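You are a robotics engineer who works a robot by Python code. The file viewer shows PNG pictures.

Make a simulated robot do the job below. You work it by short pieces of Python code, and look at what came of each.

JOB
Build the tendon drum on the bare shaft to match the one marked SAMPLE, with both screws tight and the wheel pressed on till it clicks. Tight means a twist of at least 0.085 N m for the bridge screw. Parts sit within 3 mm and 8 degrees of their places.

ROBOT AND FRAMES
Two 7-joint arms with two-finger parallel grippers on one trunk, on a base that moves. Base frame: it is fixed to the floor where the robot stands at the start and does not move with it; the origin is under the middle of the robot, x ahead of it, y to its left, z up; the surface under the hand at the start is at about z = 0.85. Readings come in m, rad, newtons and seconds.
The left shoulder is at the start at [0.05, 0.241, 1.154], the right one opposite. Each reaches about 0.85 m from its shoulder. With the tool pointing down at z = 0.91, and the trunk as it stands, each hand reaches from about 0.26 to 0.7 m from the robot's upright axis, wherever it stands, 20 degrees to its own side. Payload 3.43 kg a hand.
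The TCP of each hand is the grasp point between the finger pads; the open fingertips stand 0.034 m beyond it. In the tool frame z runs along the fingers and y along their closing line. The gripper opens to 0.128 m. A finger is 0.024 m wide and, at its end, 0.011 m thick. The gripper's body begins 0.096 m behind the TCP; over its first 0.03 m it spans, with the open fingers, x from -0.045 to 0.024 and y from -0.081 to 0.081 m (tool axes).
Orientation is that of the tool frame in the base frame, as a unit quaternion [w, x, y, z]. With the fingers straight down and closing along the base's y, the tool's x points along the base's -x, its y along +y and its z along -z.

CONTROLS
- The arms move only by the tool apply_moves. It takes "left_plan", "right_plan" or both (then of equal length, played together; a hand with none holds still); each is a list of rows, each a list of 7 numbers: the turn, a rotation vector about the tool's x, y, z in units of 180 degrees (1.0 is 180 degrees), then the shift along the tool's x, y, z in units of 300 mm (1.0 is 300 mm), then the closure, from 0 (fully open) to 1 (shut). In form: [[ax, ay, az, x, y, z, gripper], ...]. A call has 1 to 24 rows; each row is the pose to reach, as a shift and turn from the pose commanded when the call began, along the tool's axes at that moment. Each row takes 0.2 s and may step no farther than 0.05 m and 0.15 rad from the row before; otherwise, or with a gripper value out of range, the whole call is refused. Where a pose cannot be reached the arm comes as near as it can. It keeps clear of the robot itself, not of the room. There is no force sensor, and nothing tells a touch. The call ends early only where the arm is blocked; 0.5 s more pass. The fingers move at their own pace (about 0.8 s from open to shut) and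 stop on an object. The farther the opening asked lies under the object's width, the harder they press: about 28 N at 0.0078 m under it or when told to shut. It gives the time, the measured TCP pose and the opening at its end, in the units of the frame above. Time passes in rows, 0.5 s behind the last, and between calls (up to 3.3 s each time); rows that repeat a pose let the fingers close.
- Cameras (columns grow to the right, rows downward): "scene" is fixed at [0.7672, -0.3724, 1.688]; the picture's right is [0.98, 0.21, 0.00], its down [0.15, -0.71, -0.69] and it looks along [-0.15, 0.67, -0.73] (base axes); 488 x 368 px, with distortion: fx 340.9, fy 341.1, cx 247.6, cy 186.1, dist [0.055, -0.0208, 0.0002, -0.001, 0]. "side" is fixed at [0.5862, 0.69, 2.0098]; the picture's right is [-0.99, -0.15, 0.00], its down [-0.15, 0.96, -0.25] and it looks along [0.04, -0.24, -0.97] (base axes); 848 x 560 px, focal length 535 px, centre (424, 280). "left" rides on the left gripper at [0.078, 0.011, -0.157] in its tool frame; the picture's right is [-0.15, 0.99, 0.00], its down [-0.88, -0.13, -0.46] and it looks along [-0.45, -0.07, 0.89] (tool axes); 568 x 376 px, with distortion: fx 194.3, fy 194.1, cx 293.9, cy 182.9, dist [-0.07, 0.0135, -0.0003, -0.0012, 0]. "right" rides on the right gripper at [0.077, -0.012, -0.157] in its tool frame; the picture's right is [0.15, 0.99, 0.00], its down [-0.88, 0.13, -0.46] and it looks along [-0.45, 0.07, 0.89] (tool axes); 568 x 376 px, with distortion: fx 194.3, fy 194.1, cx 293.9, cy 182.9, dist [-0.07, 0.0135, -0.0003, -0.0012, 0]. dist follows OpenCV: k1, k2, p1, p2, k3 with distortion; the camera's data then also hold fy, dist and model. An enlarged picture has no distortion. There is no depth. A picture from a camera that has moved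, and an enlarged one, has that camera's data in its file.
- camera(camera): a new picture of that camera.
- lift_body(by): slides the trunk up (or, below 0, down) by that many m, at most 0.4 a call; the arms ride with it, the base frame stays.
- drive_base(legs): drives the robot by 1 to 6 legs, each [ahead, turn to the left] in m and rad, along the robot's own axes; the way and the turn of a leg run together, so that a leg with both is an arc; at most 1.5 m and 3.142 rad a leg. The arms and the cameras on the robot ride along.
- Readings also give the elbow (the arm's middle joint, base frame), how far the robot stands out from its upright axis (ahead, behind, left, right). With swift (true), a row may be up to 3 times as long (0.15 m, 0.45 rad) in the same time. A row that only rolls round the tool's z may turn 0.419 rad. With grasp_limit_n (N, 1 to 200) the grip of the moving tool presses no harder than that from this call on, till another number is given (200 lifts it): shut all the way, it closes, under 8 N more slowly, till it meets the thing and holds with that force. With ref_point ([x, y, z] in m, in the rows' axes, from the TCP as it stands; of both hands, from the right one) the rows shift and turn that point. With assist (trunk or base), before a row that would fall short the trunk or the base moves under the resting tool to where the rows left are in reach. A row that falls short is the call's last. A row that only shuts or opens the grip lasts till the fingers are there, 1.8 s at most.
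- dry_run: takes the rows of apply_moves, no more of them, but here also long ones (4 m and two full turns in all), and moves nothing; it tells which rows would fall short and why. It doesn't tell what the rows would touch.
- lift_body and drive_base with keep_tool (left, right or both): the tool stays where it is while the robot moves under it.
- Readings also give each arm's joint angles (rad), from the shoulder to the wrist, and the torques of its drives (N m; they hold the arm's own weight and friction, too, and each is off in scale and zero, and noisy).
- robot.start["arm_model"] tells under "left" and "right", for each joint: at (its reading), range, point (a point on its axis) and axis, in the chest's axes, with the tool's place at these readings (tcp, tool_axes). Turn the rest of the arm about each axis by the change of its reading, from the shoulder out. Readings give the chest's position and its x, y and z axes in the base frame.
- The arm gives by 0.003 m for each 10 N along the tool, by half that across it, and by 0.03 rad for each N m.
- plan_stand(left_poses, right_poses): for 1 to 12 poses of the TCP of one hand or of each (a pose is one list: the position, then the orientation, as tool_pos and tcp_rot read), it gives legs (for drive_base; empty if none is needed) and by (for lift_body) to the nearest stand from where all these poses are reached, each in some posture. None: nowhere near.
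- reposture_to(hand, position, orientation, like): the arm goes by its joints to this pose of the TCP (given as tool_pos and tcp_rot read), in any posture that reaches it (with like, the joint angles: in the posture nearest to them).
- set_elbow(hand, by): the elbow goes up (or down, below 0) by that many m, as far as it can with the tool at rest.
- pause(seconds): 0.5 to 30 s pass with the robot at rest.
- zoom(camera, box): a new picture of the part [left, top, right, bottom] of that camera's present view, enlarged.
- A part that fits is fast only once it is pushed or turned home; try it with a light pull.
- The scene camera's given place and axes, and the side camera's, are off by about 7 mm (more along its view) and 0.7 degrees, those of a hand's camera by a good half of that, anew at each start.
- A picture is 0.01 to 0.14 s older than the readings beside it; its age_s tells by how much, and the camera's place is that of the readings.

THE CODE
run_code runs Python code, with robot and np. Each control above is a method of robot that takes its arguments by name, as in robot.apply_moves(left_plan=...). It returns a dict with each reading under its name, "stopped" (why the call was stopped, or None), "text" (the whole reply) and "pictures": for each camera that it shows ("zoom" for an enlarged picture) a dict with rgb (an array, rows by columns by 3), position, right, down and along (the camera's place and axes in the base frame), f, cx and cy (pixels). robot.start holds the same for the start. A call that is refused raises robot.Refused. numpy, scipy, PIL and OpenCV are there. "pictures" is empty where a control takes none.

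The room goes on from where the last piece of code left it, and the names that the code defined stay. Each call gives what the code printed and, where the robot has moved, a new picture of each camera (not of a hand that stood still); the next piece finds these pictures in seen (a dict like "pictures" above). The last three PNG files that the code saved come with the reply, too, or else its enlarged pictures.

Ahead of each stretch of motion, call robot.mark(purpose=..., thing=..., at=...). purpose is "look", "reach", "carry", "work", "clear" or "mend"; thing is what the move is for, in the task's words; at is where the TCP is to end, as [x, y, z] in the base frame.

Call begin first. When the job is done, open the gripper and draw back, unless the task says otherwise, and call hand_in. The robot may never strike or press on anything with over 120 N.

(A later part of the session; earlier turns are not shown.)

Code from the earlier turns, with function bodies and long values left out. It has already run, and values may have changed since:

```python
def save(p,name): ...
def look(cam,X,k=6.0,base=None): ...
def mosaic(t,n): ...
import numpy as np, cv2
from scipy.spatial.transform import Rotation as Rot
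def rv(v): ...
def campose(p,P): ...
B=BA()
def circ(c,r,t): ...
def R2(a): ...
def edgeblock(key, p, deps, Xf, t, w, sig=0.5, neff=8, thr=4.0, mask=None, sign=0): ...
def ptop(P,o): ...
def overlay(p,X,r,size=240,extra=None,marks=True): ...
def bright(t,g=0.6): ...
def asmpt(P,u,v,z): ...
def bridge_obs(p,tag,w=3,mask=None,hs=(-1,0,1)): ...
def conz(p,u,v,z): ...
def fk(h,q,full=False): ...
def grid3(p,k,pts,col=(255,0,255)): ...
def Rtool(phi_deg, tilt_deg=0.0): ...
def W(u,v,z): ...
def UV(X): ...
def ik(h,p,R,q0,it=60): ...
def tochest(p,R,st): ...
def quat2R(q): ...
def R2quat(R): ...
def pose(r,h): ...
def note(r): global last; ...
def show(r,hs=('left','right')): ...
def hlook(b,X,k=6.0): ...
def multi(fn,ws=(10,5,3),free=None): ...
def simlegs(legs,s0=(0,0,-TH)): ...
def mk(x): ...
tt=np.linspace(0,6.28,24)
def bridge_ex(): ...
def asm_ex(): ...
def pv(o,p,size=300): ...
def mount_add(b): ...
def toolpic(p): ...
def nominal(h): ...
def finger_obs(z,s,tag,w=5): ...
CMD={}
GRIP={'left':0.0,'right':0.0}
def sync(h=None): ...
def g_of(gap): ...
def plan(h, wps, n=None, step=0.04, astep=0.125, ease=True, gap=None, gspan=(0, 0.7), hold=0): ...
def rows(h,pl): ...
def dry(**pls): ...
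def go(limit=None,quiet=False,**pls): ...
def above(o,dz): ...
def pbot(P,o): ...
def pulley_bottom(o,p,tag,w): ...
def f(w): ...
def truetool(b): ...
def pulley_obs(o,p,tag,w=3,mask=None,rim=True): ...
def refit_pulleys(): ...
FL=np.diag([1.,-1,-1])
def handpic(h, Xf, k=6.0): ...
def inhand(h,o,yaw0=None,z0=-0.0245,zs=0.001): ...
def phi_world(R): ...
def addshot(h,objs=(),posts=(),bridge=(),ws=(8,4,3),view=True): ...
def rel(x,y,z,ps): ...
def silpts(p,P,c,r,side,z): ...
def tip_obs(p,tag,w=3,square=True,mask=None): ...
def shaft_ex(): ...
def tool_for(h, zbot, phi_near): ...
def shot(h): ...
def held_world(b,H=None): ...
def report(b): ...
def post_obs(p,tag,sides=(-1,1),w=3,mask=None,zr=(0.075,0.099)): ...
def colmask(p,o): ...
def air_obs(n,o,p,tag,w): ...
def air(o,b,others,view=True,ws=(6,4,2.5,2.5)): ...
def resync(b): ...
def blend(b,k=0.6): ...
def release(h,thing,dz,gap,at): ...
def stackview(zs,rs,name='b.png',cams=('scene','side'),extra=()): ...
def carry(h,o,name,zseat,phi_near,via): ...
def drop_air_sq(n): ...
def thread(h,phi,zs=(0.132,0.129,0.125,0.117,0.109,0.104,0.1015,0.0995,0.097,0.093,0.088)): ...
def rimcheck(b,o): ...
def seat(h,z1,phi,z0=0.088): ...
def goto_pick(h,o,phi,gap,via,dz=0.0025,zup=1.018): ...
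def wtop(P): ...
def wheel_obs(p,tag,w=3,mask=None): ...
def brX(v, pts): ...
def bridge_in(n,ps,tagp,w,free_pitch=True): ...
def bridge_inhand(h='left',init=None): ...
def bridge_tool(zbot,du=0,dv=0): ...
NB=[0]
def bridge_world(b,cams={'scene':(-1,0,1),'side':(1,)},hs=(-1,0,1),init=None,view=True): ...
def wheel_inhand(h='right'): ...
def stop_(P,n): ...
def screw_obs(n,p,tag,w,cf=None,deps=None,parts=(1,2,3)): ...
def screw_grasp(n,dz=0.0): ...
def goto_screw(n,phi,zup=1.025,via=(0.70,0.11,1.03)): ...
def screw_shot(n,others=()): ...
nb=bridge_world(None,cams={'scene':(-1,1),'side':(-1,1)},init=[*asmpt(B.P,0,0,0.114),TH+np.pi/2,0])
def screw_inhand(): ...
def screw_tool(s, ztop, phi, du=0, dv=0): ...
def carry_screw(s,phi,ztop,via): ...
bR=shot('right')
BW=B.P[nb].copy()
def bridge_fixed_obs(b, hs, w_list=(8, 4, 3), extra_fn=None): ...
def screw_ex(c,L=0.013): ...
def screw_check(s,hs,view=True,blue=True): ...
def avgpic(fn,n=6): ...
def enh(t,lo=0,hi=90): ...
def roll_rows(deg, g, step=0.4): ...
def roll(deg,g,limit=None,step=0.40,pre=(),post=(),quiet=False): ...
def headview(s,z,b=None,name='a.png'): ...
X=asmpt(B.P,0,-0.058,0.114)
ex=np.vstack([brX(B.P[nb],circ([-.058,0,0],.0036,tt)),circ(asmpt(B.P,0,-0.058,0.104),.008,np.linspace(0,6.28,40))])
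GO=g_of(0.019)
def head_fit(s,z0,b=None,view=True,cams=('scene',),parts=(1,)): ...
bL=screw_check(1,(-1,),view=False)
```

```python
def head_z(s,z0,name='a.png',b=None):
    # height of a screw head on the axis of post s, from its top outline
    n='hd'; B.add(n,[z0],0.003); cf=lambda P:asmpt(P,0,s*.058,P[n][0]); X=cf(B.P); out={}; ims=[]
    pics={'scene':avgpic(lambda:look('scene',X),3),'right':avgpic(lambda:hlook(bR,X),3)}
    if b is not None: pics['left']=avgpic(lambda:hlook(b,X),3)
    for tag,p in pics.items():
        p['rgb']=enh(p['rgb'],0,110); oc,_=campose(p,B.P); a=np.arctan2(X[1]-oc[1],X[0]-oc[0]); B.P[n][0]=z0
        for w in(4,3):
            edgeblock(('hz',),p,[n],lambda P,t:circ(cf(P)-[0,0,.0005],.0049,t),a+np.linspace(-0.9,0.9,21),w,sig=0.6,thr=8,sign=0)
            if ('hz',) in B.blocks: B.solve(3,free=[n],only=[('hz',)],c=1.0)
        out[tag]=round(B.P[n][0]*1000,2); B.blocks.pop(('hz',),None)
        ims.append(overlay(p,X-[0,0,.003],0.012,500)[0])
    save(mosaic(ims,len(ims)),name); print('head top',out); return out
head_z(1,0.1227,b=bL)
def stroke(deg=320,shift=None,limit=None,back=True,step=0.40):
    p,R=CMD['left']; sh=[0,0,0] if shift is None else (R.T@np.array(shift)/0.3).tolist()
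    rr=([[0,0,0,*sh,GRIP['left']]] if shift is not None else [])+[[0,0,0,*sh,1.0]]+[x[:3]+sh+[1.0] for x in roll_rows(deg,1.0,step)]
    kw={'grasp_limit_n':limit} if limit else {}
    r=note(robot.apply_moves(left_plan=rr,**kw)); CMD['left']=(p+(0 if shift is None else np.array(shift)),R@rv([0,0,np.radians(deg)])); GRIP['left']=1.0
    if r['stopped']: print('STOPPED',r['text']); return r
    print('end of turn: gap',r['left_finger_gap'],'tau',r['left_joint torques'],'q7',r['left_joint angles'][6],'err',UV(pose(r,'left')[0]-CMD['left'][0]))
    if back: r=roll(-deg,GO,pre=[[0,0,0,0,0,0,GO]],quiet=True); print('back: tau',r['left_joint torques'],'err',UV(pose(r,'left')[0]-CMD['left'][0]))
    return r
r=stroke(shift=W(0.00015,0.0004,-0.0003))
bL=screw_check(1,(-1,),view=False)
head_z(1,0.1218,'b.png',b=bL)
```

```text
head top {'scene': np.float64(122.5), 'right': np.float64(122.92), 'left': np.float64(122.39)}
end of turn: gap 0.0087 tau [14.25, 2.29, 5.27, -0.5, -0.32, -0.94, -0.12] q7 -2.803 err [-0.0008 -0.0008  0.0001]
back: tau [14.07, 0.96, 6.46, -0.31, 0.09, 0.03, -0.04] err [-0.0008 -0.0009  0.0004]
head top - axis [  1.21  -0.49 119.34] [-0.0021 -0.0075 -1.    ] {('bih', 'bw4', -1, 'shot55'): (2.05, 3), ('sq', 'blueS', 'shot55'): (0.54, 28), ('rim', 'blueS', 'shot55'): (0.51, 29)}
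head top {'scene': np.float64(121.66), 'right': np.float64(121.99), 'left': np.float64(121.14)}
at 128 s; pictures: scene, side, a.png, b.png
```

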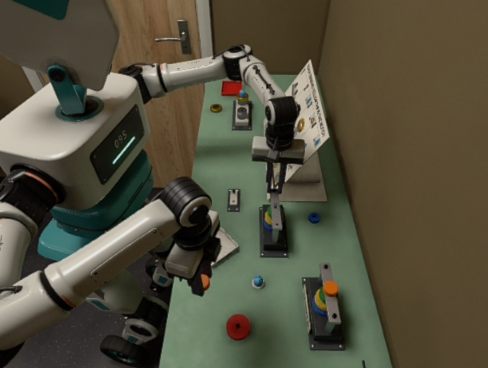

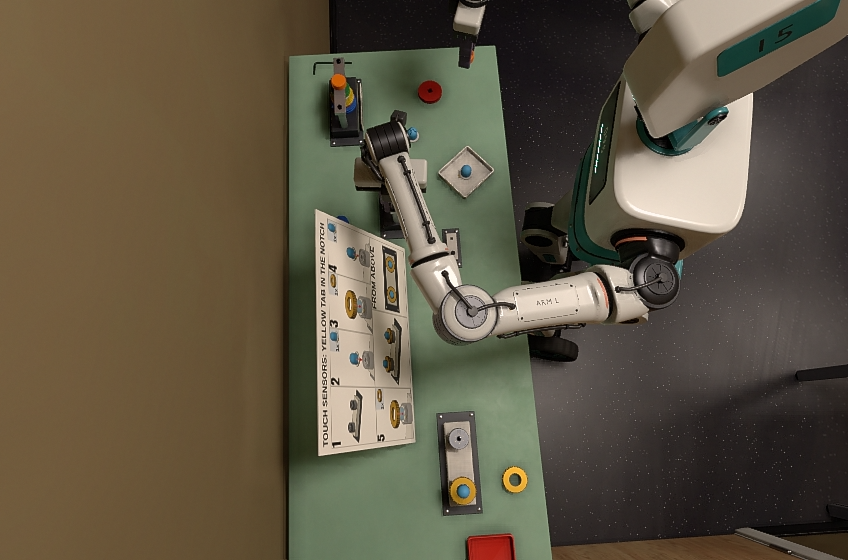

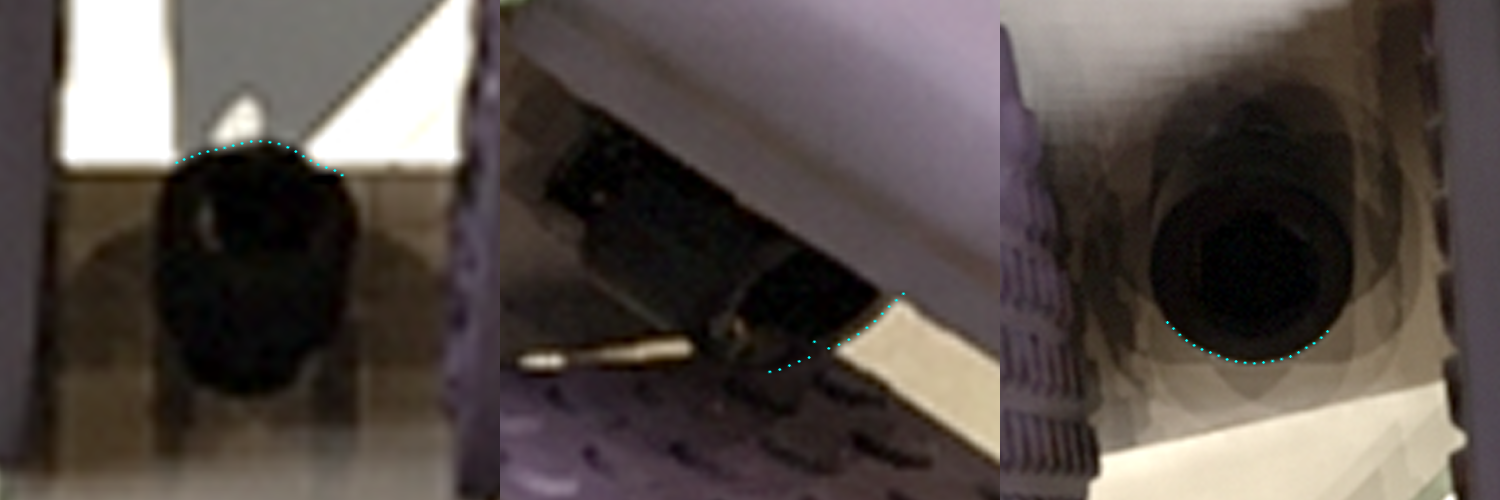

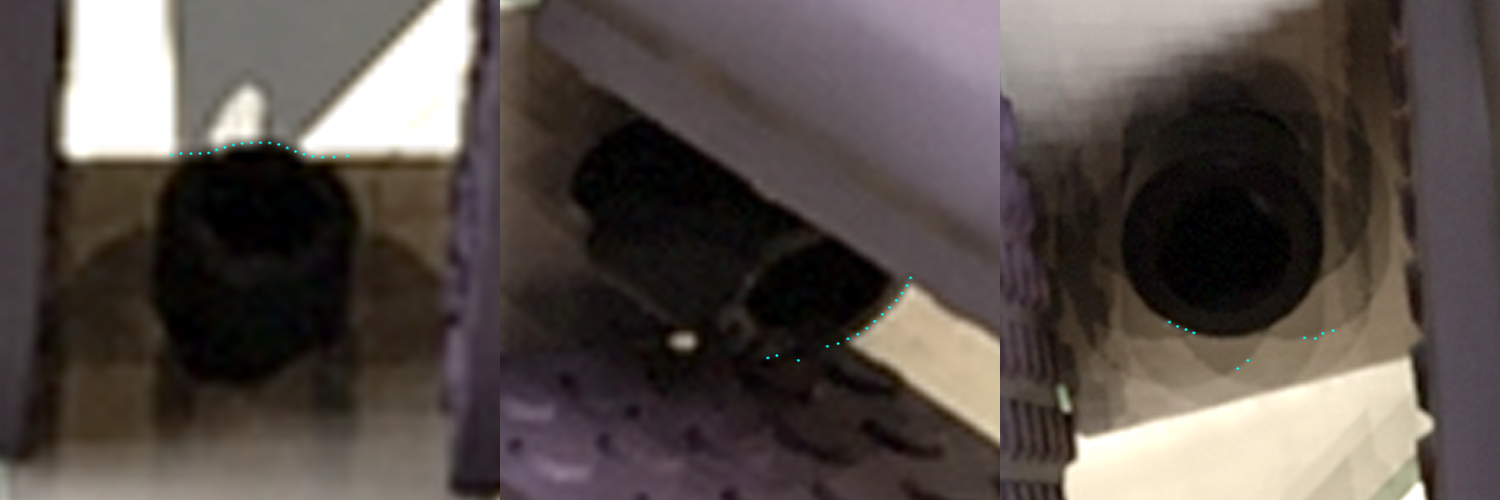

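```python
for k in [k for k in B.blocks if k[0]=='bih' or k[-1] in('shot51','shot52','shot53','shot54','shot55','shot49')]: B.blocks.pop(k)
def screw_check(s,hs,view=True,blue=True):
    bL=shot('left'); pb=hlook(bL,ptop(B.P,'blueS'))
    bridge_fixed_obs(bL,hs,w_list=(18,10,5,3),extra_fn=(lambda w:pulley_obs('blueS',pb,bL['shot'],w=min(w,8))) if blue else None)
    pt,Rt=truetool(bL); c=pt+Rt@FL@B.P['held_s']; print('head top - axis',(UV(c-asmpt(B.P,0,s*.058,0))*1000).round(2),UV(Rt[:,2]),B.rms(lambda k:k[-1]==bL['shot']))
    for k in [k for k in B.blocks if k[-1]==bL['shot']]: B.blocks.pop(k)
    X=c-[0,0,0.010]
    if view: save(mosaic([overlay(dict(p,rgb=bright(p['rgb'],.45)),X,0.016,520,extra=screw_ex(c),marks=False)[0] for p in(hlook(bL,X),hlook(bR,X),look('scene',X))],3),'a.png')
    return bL
nb=bridge_world(None,cams={'scene':(-1,)},init=BW,view=False) if False else nb
bL=screw_check(1,(-1,),view=False)
pt,Rt=truetool(bL); print(UV(pt-CMD['left'][0]))
pl=goto_screw('sc2',195,zup=1.02,via=(0.70,0.15,1.02)); print(np.array([UV(a[0]) for a in pl]).round(3))
robot.mark(purpose='reach',thing='second bridge screw',at=screw_grasp('sc2').tolist())
r=go(left=pl)
b=screw_shot('sc2')
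```

```text
head top - axis [  0.91  -1.02 120.16] [-0.0029 -0.0068 -1.    ] {('bih', 'bw4', -1, 'shot56'): (0.3, 3), ('sq', 'blueS', 'shot56'): (0.45, 28), ('rim', 'blueS', 'shot56'): (0.42, 30)}
[ 0.0008 -0.0012 -0.0017]
[[0.75  0.122 1.011]
 [0.75  0.122 1.02 ]
 [0.744 0.125 1.02 ]
 [0.734 0.131 1.02 ]
 [0.722 0.137 1.02 ]
 [0.709 0.145 1.02 ]
 [0.697 0.152 1.02 ]
 [0.684 0.161 1.015]
 [0.669 0.171 1.006]
 [0.655 0.183 0.992]
 [0.642 0.192 0.975]
 [0.633 0.199 0.957]
 [0.63  0.202 0.937]
 [0.63  0.202 0.917]
 [0.63  0.202 0.906]
 [0.63  0.202 0.904]
 [0.63  0.202 0.903]]
t 131.8 stopped None
left uvz [0.6284 0.2011 0.9024] phi 195.11 zaxis [ 0.0041 -0.0039 -1.    ] gap 0.0239 
   q [1.539, 0.813, -1.595, 2.147, 1.524, -1.541, 1.876] tau [11.31, 1.59, 5.76, 0.35, 0.1, -0.18, -0.07]
   err [-0.0017 -0.0008 -0.0007] [ 0.0048 -0.0029 -0.0019]
head top in tool [-1.23  0.68 27.16] [ 0.      0.0001  0.     -0.0005  0.0002  0.    ] {('s1', 'sc2', 'shot57'): (0.19, 20), ('s2', 'sc2', 'shot57'): (1.41, 11)}
tool-CMD [-0.001  -0.0009 -0.0008] [ 0.0025 -0.0002 -0.0027]
at 132 s; pictures: scene, left, side, a.png
```

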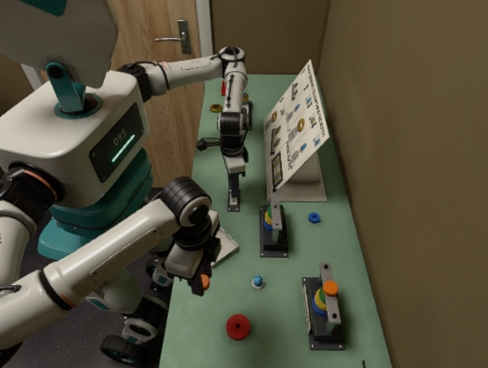

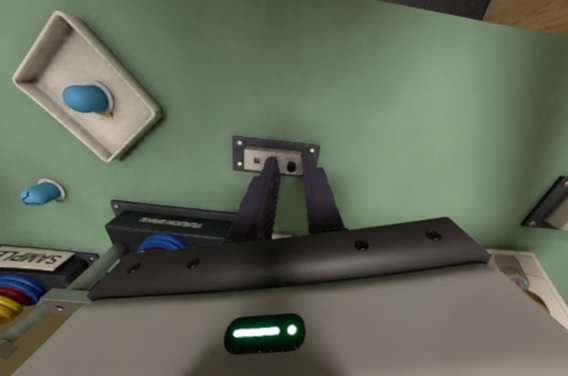

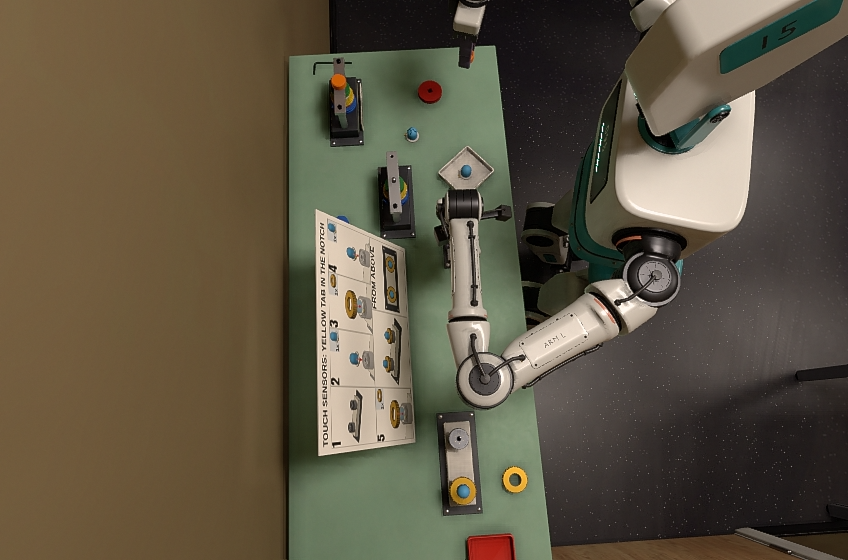

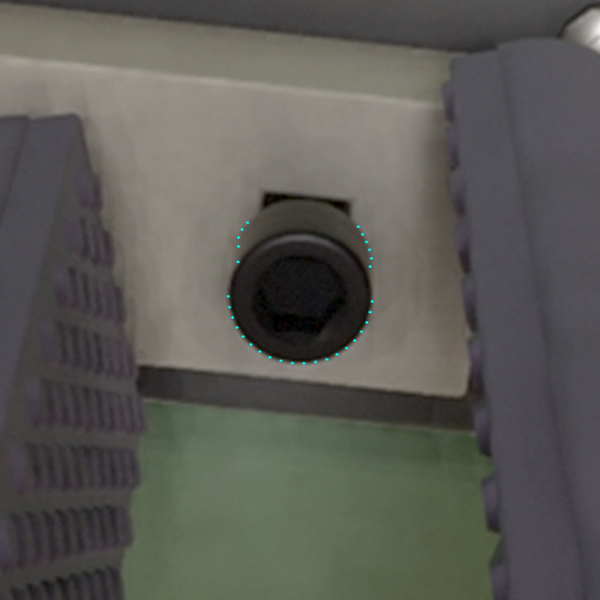

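```python
X=asmpt(B.P,0,-0.058,0.114)
ex=np.vstack([brX(B.P[nb],circ([-.058,0,0],.0036,tt)),circ(asmpt(B.P,0,-0.058,0.104),.008,np.linspace(0,6.28,40))])
X2=asmpt(B.P,0,0.058,0.116); ex2=np.vstack([circ(asmpt(B.P,0,0.058,z),.0049,tt) for z in(.1214,.1157)]+[brX(B.P[nb],[[x,y,0] for x in np.linspace(.04,.07,10) for y in(-.012,.012)])])
save(mosaic([overlay(dict(p,rgb=bright(p['rgb'],.7)),X,0.02,520,extra=ex,marks=False)[0] for p in(look('side',X),hlook(bR,X),look('scene',X))]+[overlay(dict(p,rgb=bright(p['rgb'],.7)),X2,0.02,520,extra=ex2,marks=False)[0] for p in(look('side',X2),hlook(bR,X2),look('scene',X2))],3),'a.png')
```

```text
at 132 s; pictures: a.png
```

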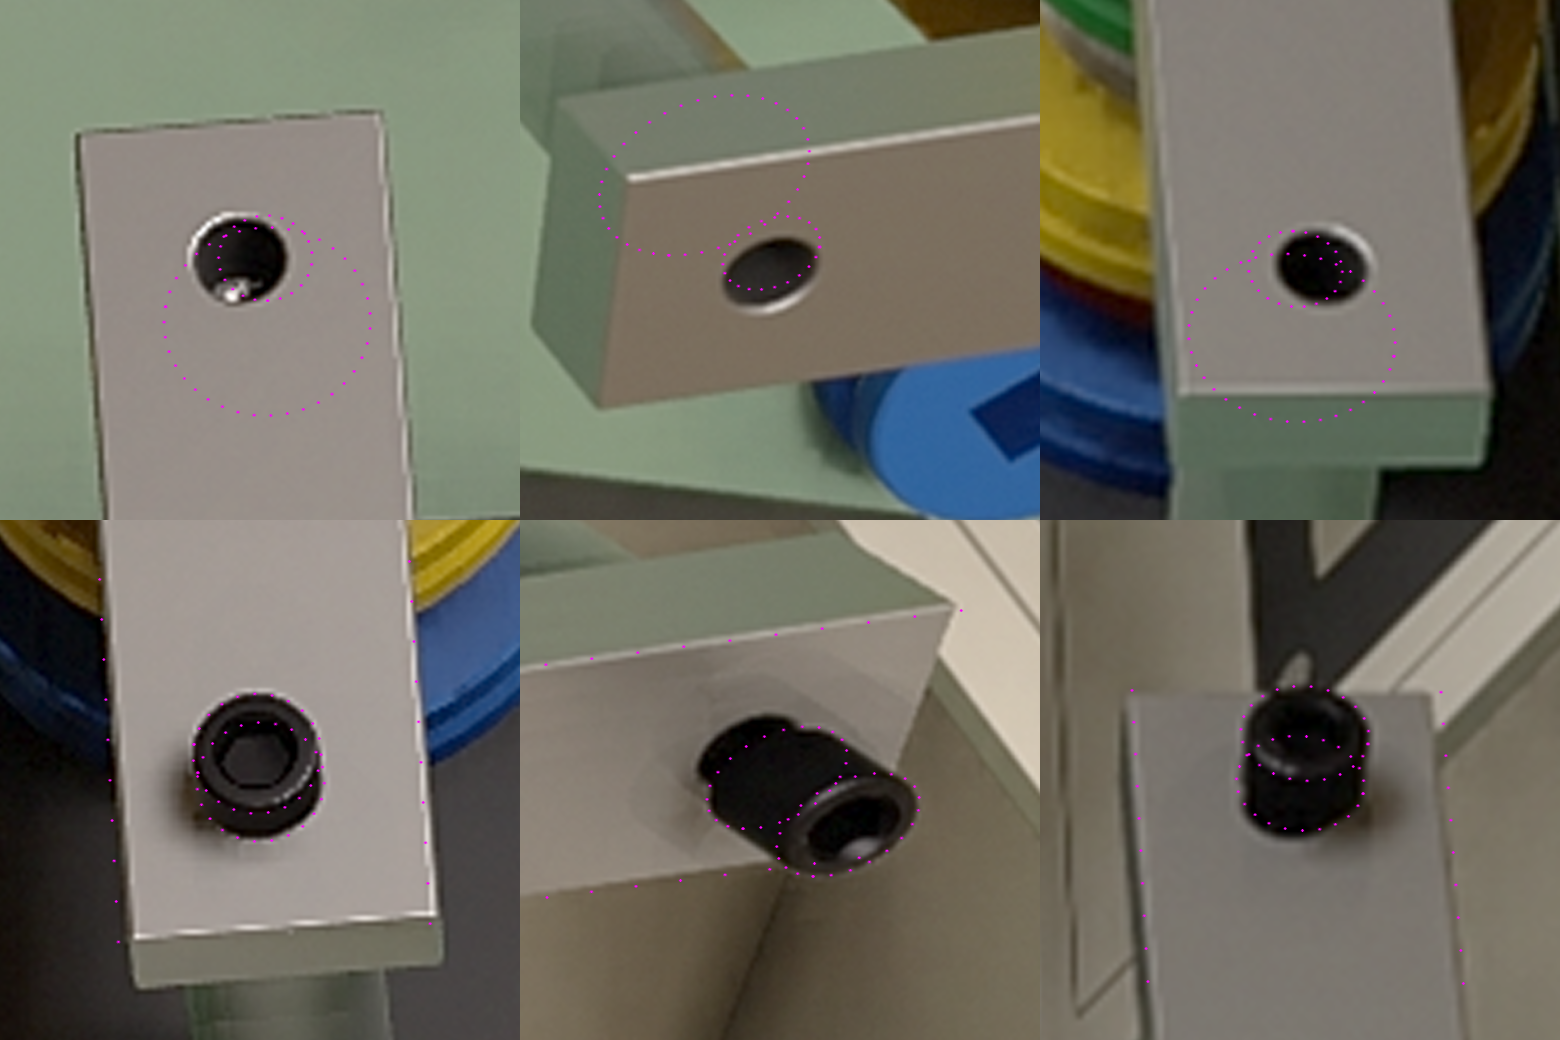

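```python
v0=BW.copy(); v0[:2]+=W(0.0009,0,0)[:2]; v0[3]+=0.0019/0.116
NB[0]+=1; nb='bw%d'%NB[0]; B.add(nb,v0,[.002,.002,.0003,.02,.001])
def refit_bridge(hs={'scene':(-1,0),'side':(-1,0),'R':(-1,)},near=True):
    ps={}
    for cam,ss in hs.items():
        for s in ss:
            X=brX(B.P[nb],[[s*.058,0,0]])[0]; ps[s,cam]=hlook(bR,X) if cam=='R' else look(cam,X)
    pe={cam:(look(cam,asmpt(B.P,0,0,.114))) for cam in('scene','side')}
    for w in(5,3,2.5):
        keys=bridge_in(nb,{k:p for k,p in ps.items() if k[0]!=0},None,w)
        for cam,p in pe.items():
            for e in(-1,1):
                k=('bedge',cam,e); keys.append(k)
                edgeblock(k,p,[nb],lambda P,t,e=e:brX(P[nb],np.c_[t,np.full(len(t),e*.0119),np.zeros(len(t))]),np.linspace(-.066,.066,40),w,sig=1.2,neff=4)
        B.solve(3,free=[nb],only=keys)
    for s in(-1,0,1): print('hole',s,(UV(brX(B.P[nb],[[s*.058,0,-0.010]])[0]-asmpt(B.P,0,s*.058,0))*1000).round(2))
    print(B.rms(lambda k:k in keys))
    for k in keys: B.blocks.pop(k,None)
refit_bridge()
blend(b,0.9)
g=screw_grasp('sc2',0.0008); R=Rtool(195)
r=go(left=[(g,R,GRIP['left']),(g,R,GRIP['left']),(g,R,1.0)],limit=15)
b=shot('left'); save(screw_inhand(),'a.png')
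```

```text
hole -1 [  1.56  -0.35 103.5 ]
hole 0 [  0.3   -0.36 103.5 ]
hole 1 [ -0.95  -0.38 103.51]
{('bih', 'bw5', -1, 'scene'): (0.47, 28), ('bih', 'bw5', -1, 'side'): (0.29, 27), ('bih', 'bw5', -1, 'R'): (0.55, 28), ('bedge', 'scene', -1): (0.5, 39), ('bedge', 'scene', 1): (0.89, 40), ('bedge', 'side', -1): (0.55, 40), ('bedge', 'side', 1): (0.34, 40)}
t 133.6 stopped None
left uvz [0.6303 0.2011 0.9051] phi 195.13 zaxis [ 0.0041 -0.0019 -1.    ] gap 0.0091 
   q [1.545, 0.817, -1.592, 2.145, 1.531, -1.545, 1.871] tau [10.78, 1.43, 5.7, 0.68, -0.02, -0.09, -0.02]
   err [ 0.0003 -0.0008  0.0012] [ 0.0029 -0.0034 -0.0023]
screw in hand [  0.0261   1.35   -28.15  ] [0.0003 0.0001 0.0007] {('is', 1): (2.61, 15), ('is', 2): (2.05, 5)}
at 134 s; pictures: scene, left, side, a.png
```

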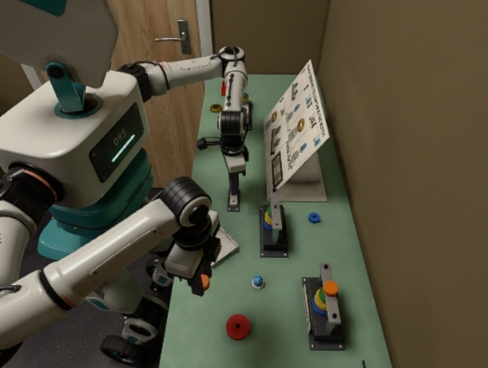

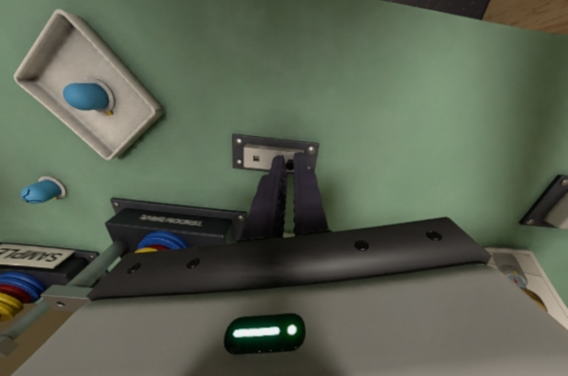

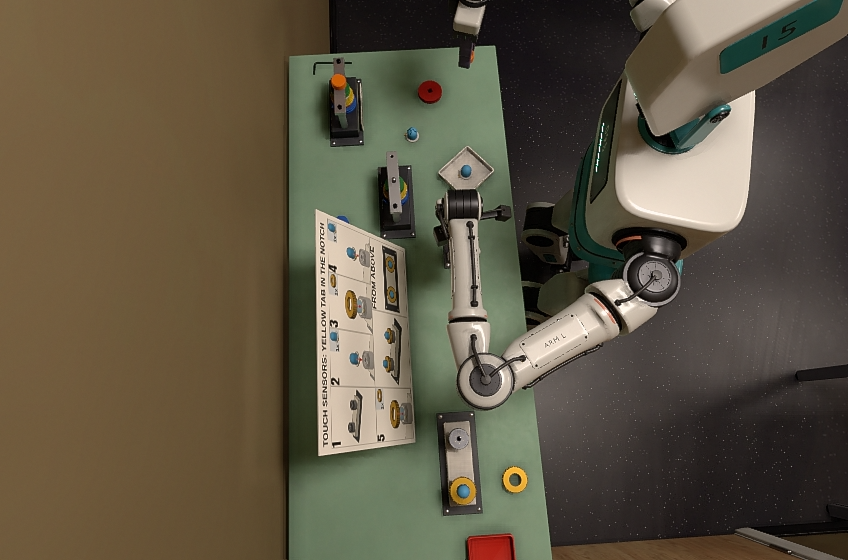

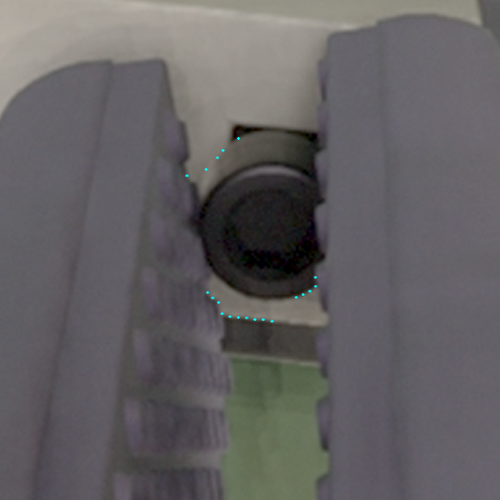

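```python
B.P['held_s'][:]=[0.0007,0,-0.0295]
pl=carry_screw(-1,262,0.114+0.026,(0.675,0.07,1.022)); print(np.array([UV(a[0]) for a in pl]).round(3)); dry(left=pl)
robot.mark(purpose='carry',thing='second bridge screw',at=screw_tool(-1,0.124,262)[0].tolist())
r=go(left=pl)
bL=shot('left'); pt,Rt=truetool(bL); c=pt+Rt@FL@B.P['held_s']; print((UV(c-asmpt(B.P,0,-.058,0))*1000).round(2))
X=c-[0,0,0.012]
save(mosaic([overlay(dict(p,rgb=bright(p['rgb'],.45)),X,0.018,700,extra=screw_ex(c),marks=False)[0] for p in(hlook(bL,X),hlook(bR,X),look('scene',X),look('side',X))],2),'a.png')
```

```text
[[0.63  0.202 0.908]
 [0.63  0.202 0.916]
 [0.63  0.202 0.926]
 [0.63  0.201 0.944]
 [0.633 0.191 0.963]
 [0.638 0.169 0.981]
 [0.646 0.142 0.997]
 [0.655 0.113 1.01 ]
 [0.665 0.087 1.019]
 [0.677 0.068 1.022]
 [0.692 0.052 1.023]
 [0.712 0.035 1.024]
 [0.731 0.02  1.025]
 [0.745 0.01  1.026]
 [0.75  0.007 1.026]
 [0.75  0.006 1.02 ]
 [0.75  0.006 1.018]]
17 rows: every row is in reach
t 137.4 stopped None
left uvz [0.7494 0.0065 1.016 ] phi 261.75 zaxis [-0.0006  0.0044 -1.    ] gap 0.009 
   q [1.758, 0.08, -1.545, 1.045, 1.709, -1.703, 2.683] tau [15.2, 2.84, 4.85, 0.17, -0.08, 0.06, -0.03]
   err [-0.0008  0.0001 -0.0018] [-0.0013 -0.0043  0.0043]
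[ -0.18   1.1  139.9 ]
at 137 s; pictures: scene, left, side, a.png
```

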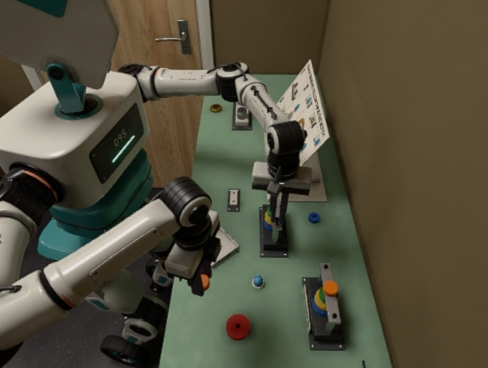

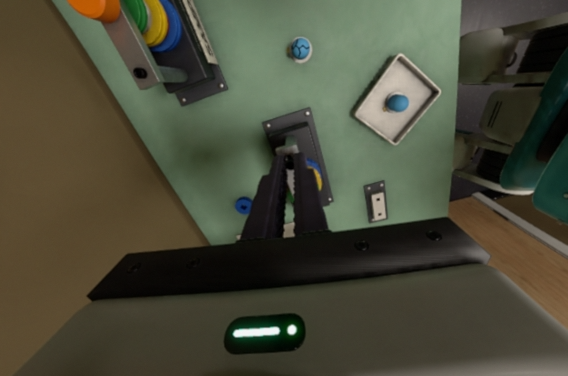

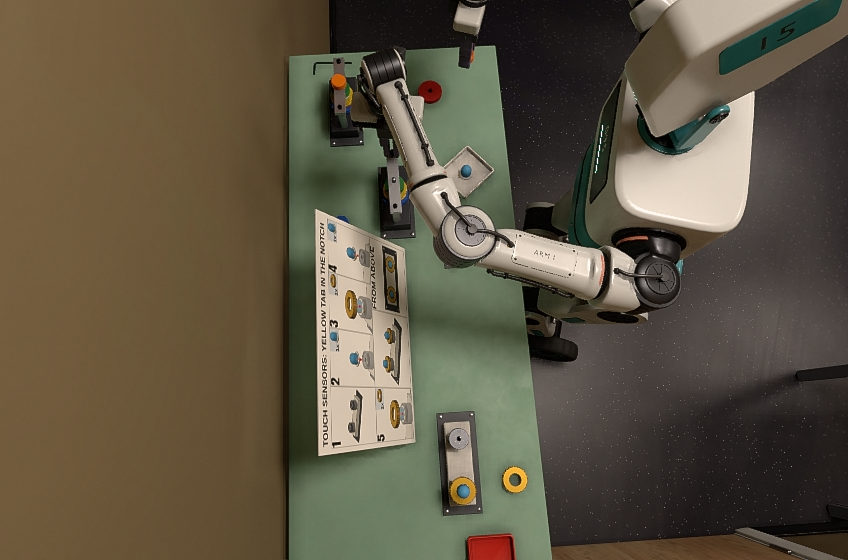

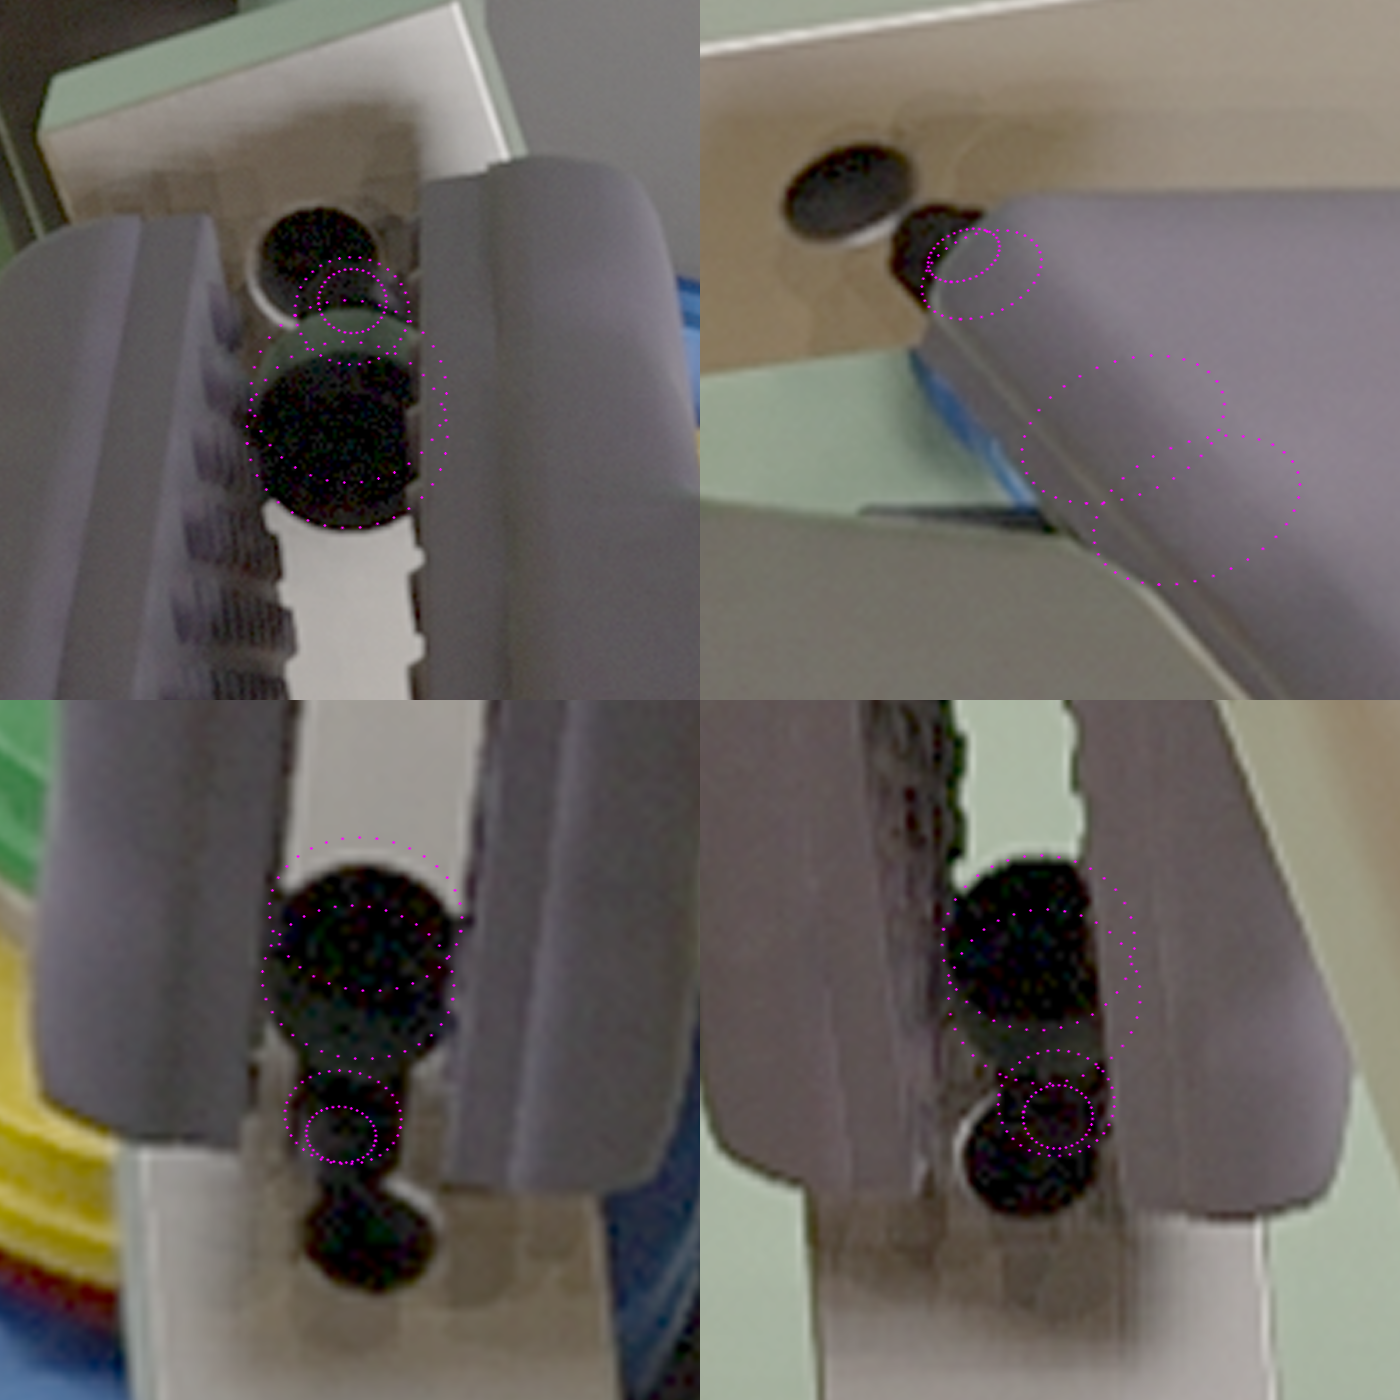

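```python
def screw_air(s,bL,c0=None,view=True,cams=('scene','side'),blue=True):
    n='sa'; pt,Rt=truetool(bL); c=pt+Rt@FL@B.P['held_s'] if c0 is None else c0; B.add(n,c,[.002,.002,.002]); X=c-[0,0,.005]
    ps={k:avgpic(lambda:look(k,X),3) for k in cams}; ps[bL['shot']]=avgpic(lambda:hlook(bL,X),2); pb=hlook(bL,ptop(B.P,'blueS'))
    B.add('hs_',B.P['held_s'],[.001,.0002,.001])
    def link(P):
        pt,Rt=truetool(bL); return (pt+Rt@FL@P['hs_']-P[n])/0.00005
    B.blocks['link']=([n,'hs_',bL['shot']],link,1.0)
    for w in(5,4,3,2.5):
        keys=['link']
        for tag,p in ps.items():
            oc,_=campose(p,B.P); a=np.arctan2(c[1]-oc[1],c[0]-oc[0]); k=('sa',tag); keys.append(k)
            edgeblock(k,p,[n],lambda P,t:circ(P[n]-[0,0,.0005],.0049,t),a+np.linspace(-0.75,0.75,17),w*(1.6 if tag==bL['shot'] else 1),sig=0.5,thr=15)
        if blue: pulley_obs('blueS',pb,bL['shot'],w=w*1.5); keys+=[('sq','blueS',bL['shot']),('rim','blueS',bL['shot'])]
        B.solve(4,free=[n,'hs_',bL['shot']],only=keys,c=0)
    c=B.P[n].copy(); print('head top - axis',(UV(c-asmpt(B.P,0,s*.058,0))*1000).round(2),'held',B.P['hs_']*1000,'tool z',UV(truetool(bL)[1][:,2]),B.rms(lambda k:k in keys and k!='link'))
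    for k in keys: B.blocks.pop(k,None)
    if view: save(mosaic([overlay(dict(p,rgb=bright(p['rgb'],.45)),c-[0,0,.008],0.016,400,extra=screw_ex(c))[0] for p in list(ps.values())+[hlook(bR,X)]],4),'a.png')
    return c
c=screw_air(-1,bL)
```

```text
head top - axis [ -0.19   0.41 138.7 ] held [  0.1952  -0.073  -29.9279] tool z [ 0.0009  0.0041 -1.    ] {('sa', 'scene'): (0.3, 17), ('sa', 'side'): (0.29, 15), ('sa', 'shot59'): (0.23, 16), ('sq', 'blueS', 'shot59'): (0.19, 28), ('rim', 'blueS', 'shot59'): (0.44, 25)}
at 137 s; pictures: a.png
```

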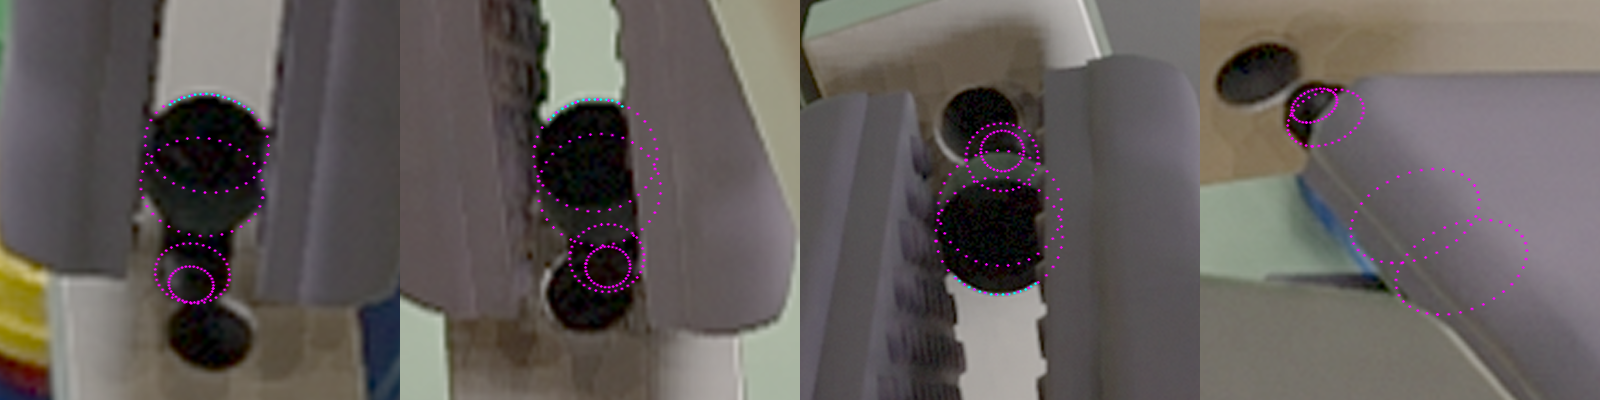

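```python
B.P['held_s'][:]=B.P['hs_']; blend(bL,0.85)
wp=[(0.137,0.0010,-0.0002),(0.1345,0.0013,-0.0002),(0.132,0.0013,-0.0002),(0.129,0.0012,-0.0001),(0.1275,0.0005,0),(0.127,-0.0002,0),(0.126,-0.0001,0),(0.1245,0,0),(0.1232,0,0),(0.1226,0,0)]
pl=[(*screw_tool(-1,z,262,du,dv),1.0) for z,du,dv in wp]
r=go(left=pl)
bL=shot('left'); c=screw_air(-1,bL)
```

```text
t 139.5 stopped None
left uvz [0.7497 0.0073 1.0025] phi 262.16 zaxis [-0.001  -0.0056 -1.    ] gap 0.0091 
   q [1.747, 0.093, -1.576, 1.068, 1.723, -1.66, 2.695] tau [15.05, 3.57, 4.91, -0.34, -0.66, 0.24, -0.04]
   err [-0.0005  0.0013  0.0017] [-0.0002  0.0057 -0.0028]
head top - axis [  0.06   0.03 123.95] held [  0.473    0.0029 -30.072 ] tool z [-0.0013 -0.0044 -1.    ] {('sa', 'scene'): (0.27, 17), ('sa', 'side'): (0.22, 15), ('sq', 'blueS', 'shot60'): (0.21, 28), ('rim', 'blueS', 'shot60'): (1.03, 25)}
at 140 s; pictures: scene, left, side, a.png
```

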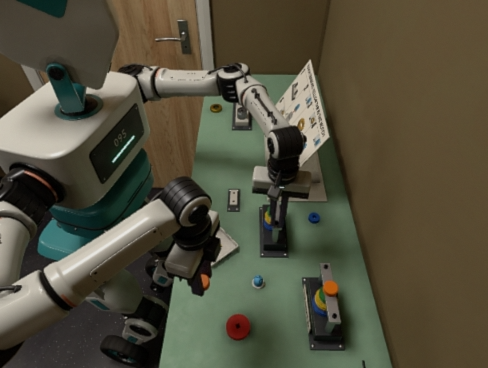

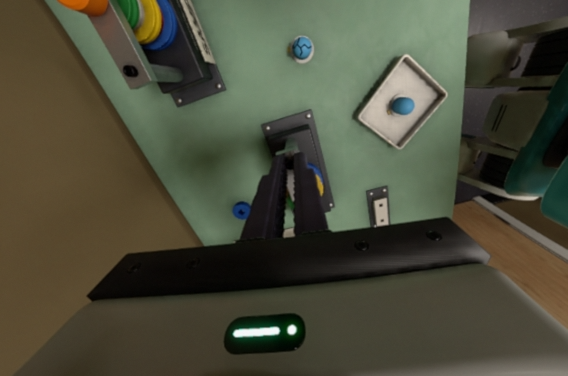

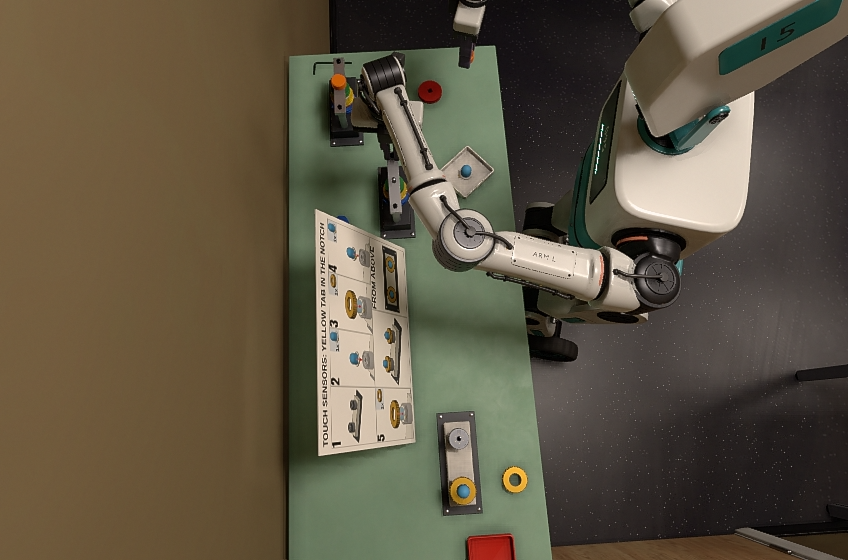

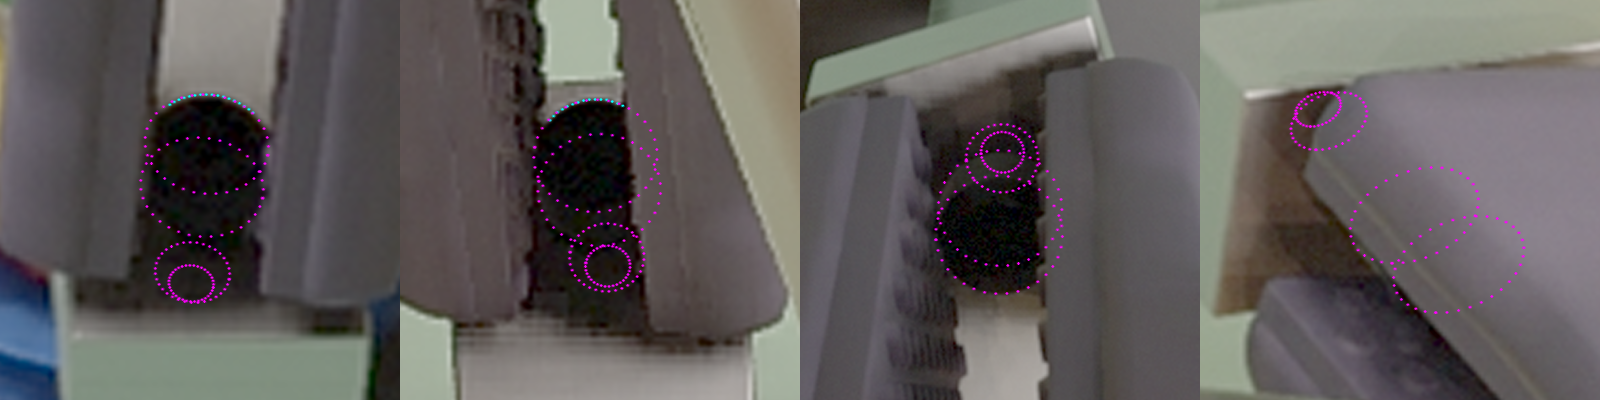

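```python
robot.mark(purpose='work',thing='second bridge screw',at=CMD['left'][0].tolist())
r=roll(320,1.0)
r=roll(-320,GO,pre=[[0,0,0,0,0,0,GO]])
def head3(s,z0,cams=('scene','side'),name='a.png',b=None):
    n='sa'; c=asmpt(B.P,0,s*.058,z0); B.add(n,c,[.0003,.0003,.003]); X=c-[0,0,.003]
    ps={k:(avgpic(lambda:look(k,X),4) if k!='R' else avgpic(lambda:hlook(bR,X),4)) for k in cams}
    for w in(4,3,2.5):
        keys=[]
        for tag,p in ps.items():
            oc,_=campose(p,B.P); a=np.arctan2(c[1]-oc[1],c[0]-oc[0]); k=('sa',tag); keys.append(k)
            edgeblock(k,p,[n],lambda P,t:circ(P[n]-[0,0,.0005],.0049,t),a+np.linspace(-0.8,0.8,17),w,sig=0.5,thr=6)
        B.solve(4,free=[n],only=keys)
    c=B.P[n].copy(); print('head top - axis',(UV(c-asmpt(B.P,0,s*.058,0))*1000).round(2),B.rms(lambda k:k in keys))
    for k in keys: B.blocks.pop(k,None)
    ims=[overlay(dict(p,rgb=enh(p['rgb'],0,110)),X,0.012,500)[0] for p in ps.values()]
    if b is not None:
        p=avgpic(lambda:hlook(b,X),6); ims.append(overlay(dict(p,rgb=enh(p['rgb'],0,60)),X,0.012,500,extra=circ(c-[0,0,.0005],.0049,tt))[0])
    save(mosaic(ims,len(ims)),name); return c
bL=shot('left'); c=head3(-1,0.123,b=bL)
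```

```text
t 143.0 stopped None
left uvz [0.7493 0.0065 1.0027] phi 302.06 zaxis [-0.0072  0.0002 -1.    ] gap 0.009 
   q [1.677, 0.084, -1.457, 1.059, 1.611, -1.731, -2.89] tau [15.82, 2.48, 5.24, -0.46, -0.57, 0.0, -0.07]
   err [-0.0009  0.0006  0.0019] [-0.006 -0.004 -0.001]
t 147.0 stopped None
left uvz [0.7487 0.0064 1.0013] phi 262.16 zaxis [ 0.0033  0.0023 -1.    ] gap 0.0186 
   q [1.726, 0.091, -1.557, 1.068, 1.693, -1.67, 2.698] tau [15.78, 1.74, 5.4, -0.3, -0.05, -0.07, -0.09]
   err [-0.0014  0.0004  0.0005] [ 0.0029 -0.0027 -0.0028]
head top - axis [ -0.07  -0.02 122.74] {('sa', 'scene'): (0.14, 17), ('sa', 'side'): (0.21, 17)}
at 147 s; pictures: scene, left, side, a.png
```

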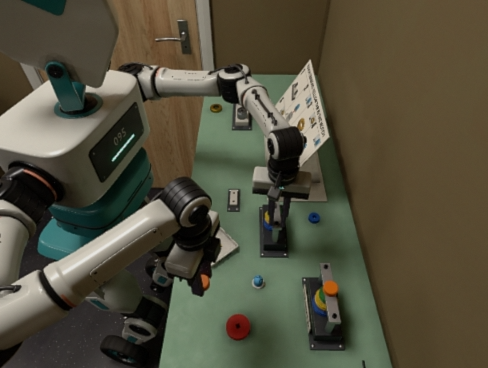

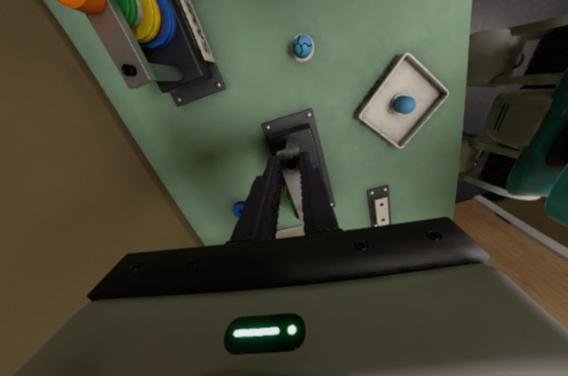

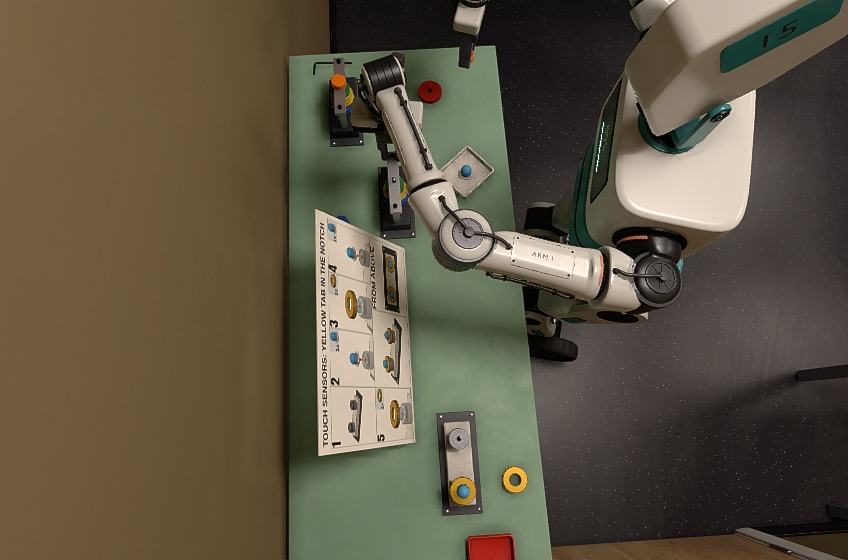

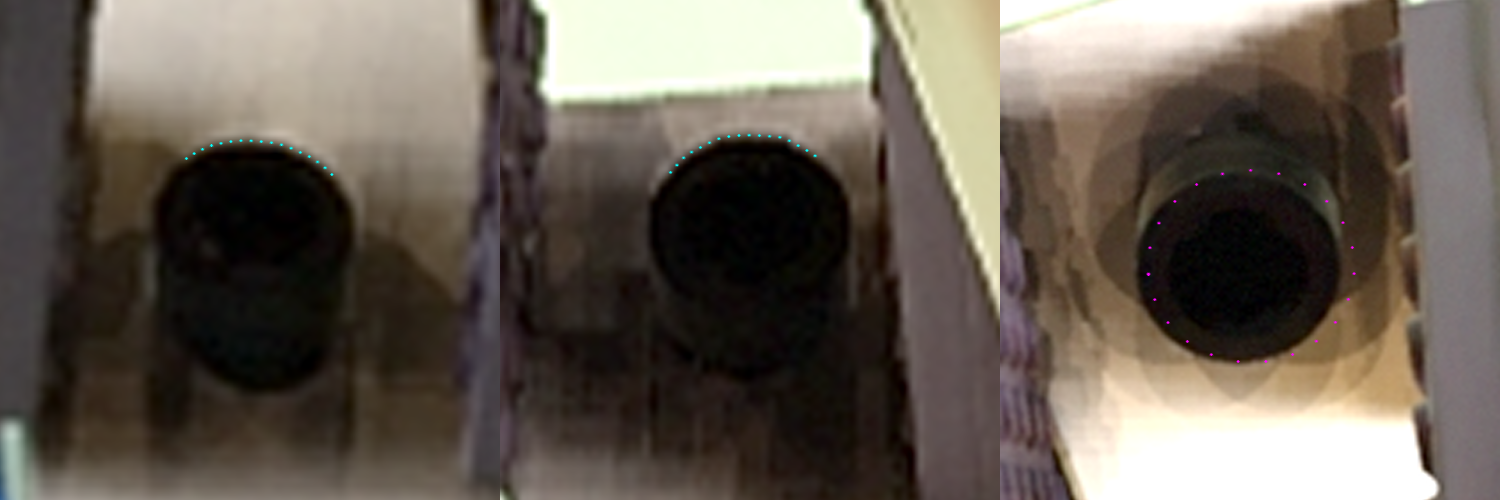

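```python
def tool_vs_head(c,b=None):
    b=b or shot('left'); s=b['shot']; p=avgpic(lambda:hlook(b,c),3); p['rgb']=enh(p['rgb'],0,90); oc,_=campose(p,B.P); a=np.arctan2(c[1]-oc[1],c[0]-oc[0])
    for w in(12,7,4,3):
        edgeblock(('tv',),p,[],lambda P,t:circ(c-[0,0,.0005],.0049,t),a+np.linspace(-1.3,1.3,25),w,sig=0.6,thr=5,sign=-1)
        B.solve(3,free=[s],only=[('tv',)])
    pt,Rt=truetool(b); h=Rt.T@(c-pt); tipz=(pt+Rt[:,2]*0.034)[2]-B.P['zt'][0]
    ax=pt+Rt[:,2]*h[2]-c
    print('head in tool',(h*1000).round(2),'axis-head uv',(UV(ax)*1000).round(2),'fingertip z',round(tipz*1000,2),'reading',round((b['tcp'][2]-0.034-B.P['zt'][0])*1000,2),'cmd',round((CMD['left'][0][2]-0.034-B.P['zt'][0])*1000,2),B.rms(lambda k:k==('tv',)))
    B.blocks.pop(('tv',),None); save(overlay(p,c,0.012,400)[0],'c.png'); return ax
ax=tool_vs_head(c,bL)
```

```text
head in tool [ 0.05  1.8  30.38] axis-head uv [ 1.79 -0.19  0.  ] fingertip z 119.12 reading 119.03 cmd 118.53 {('tv',): (2.32, 3)}
at 147 s; pictures: c.png
```

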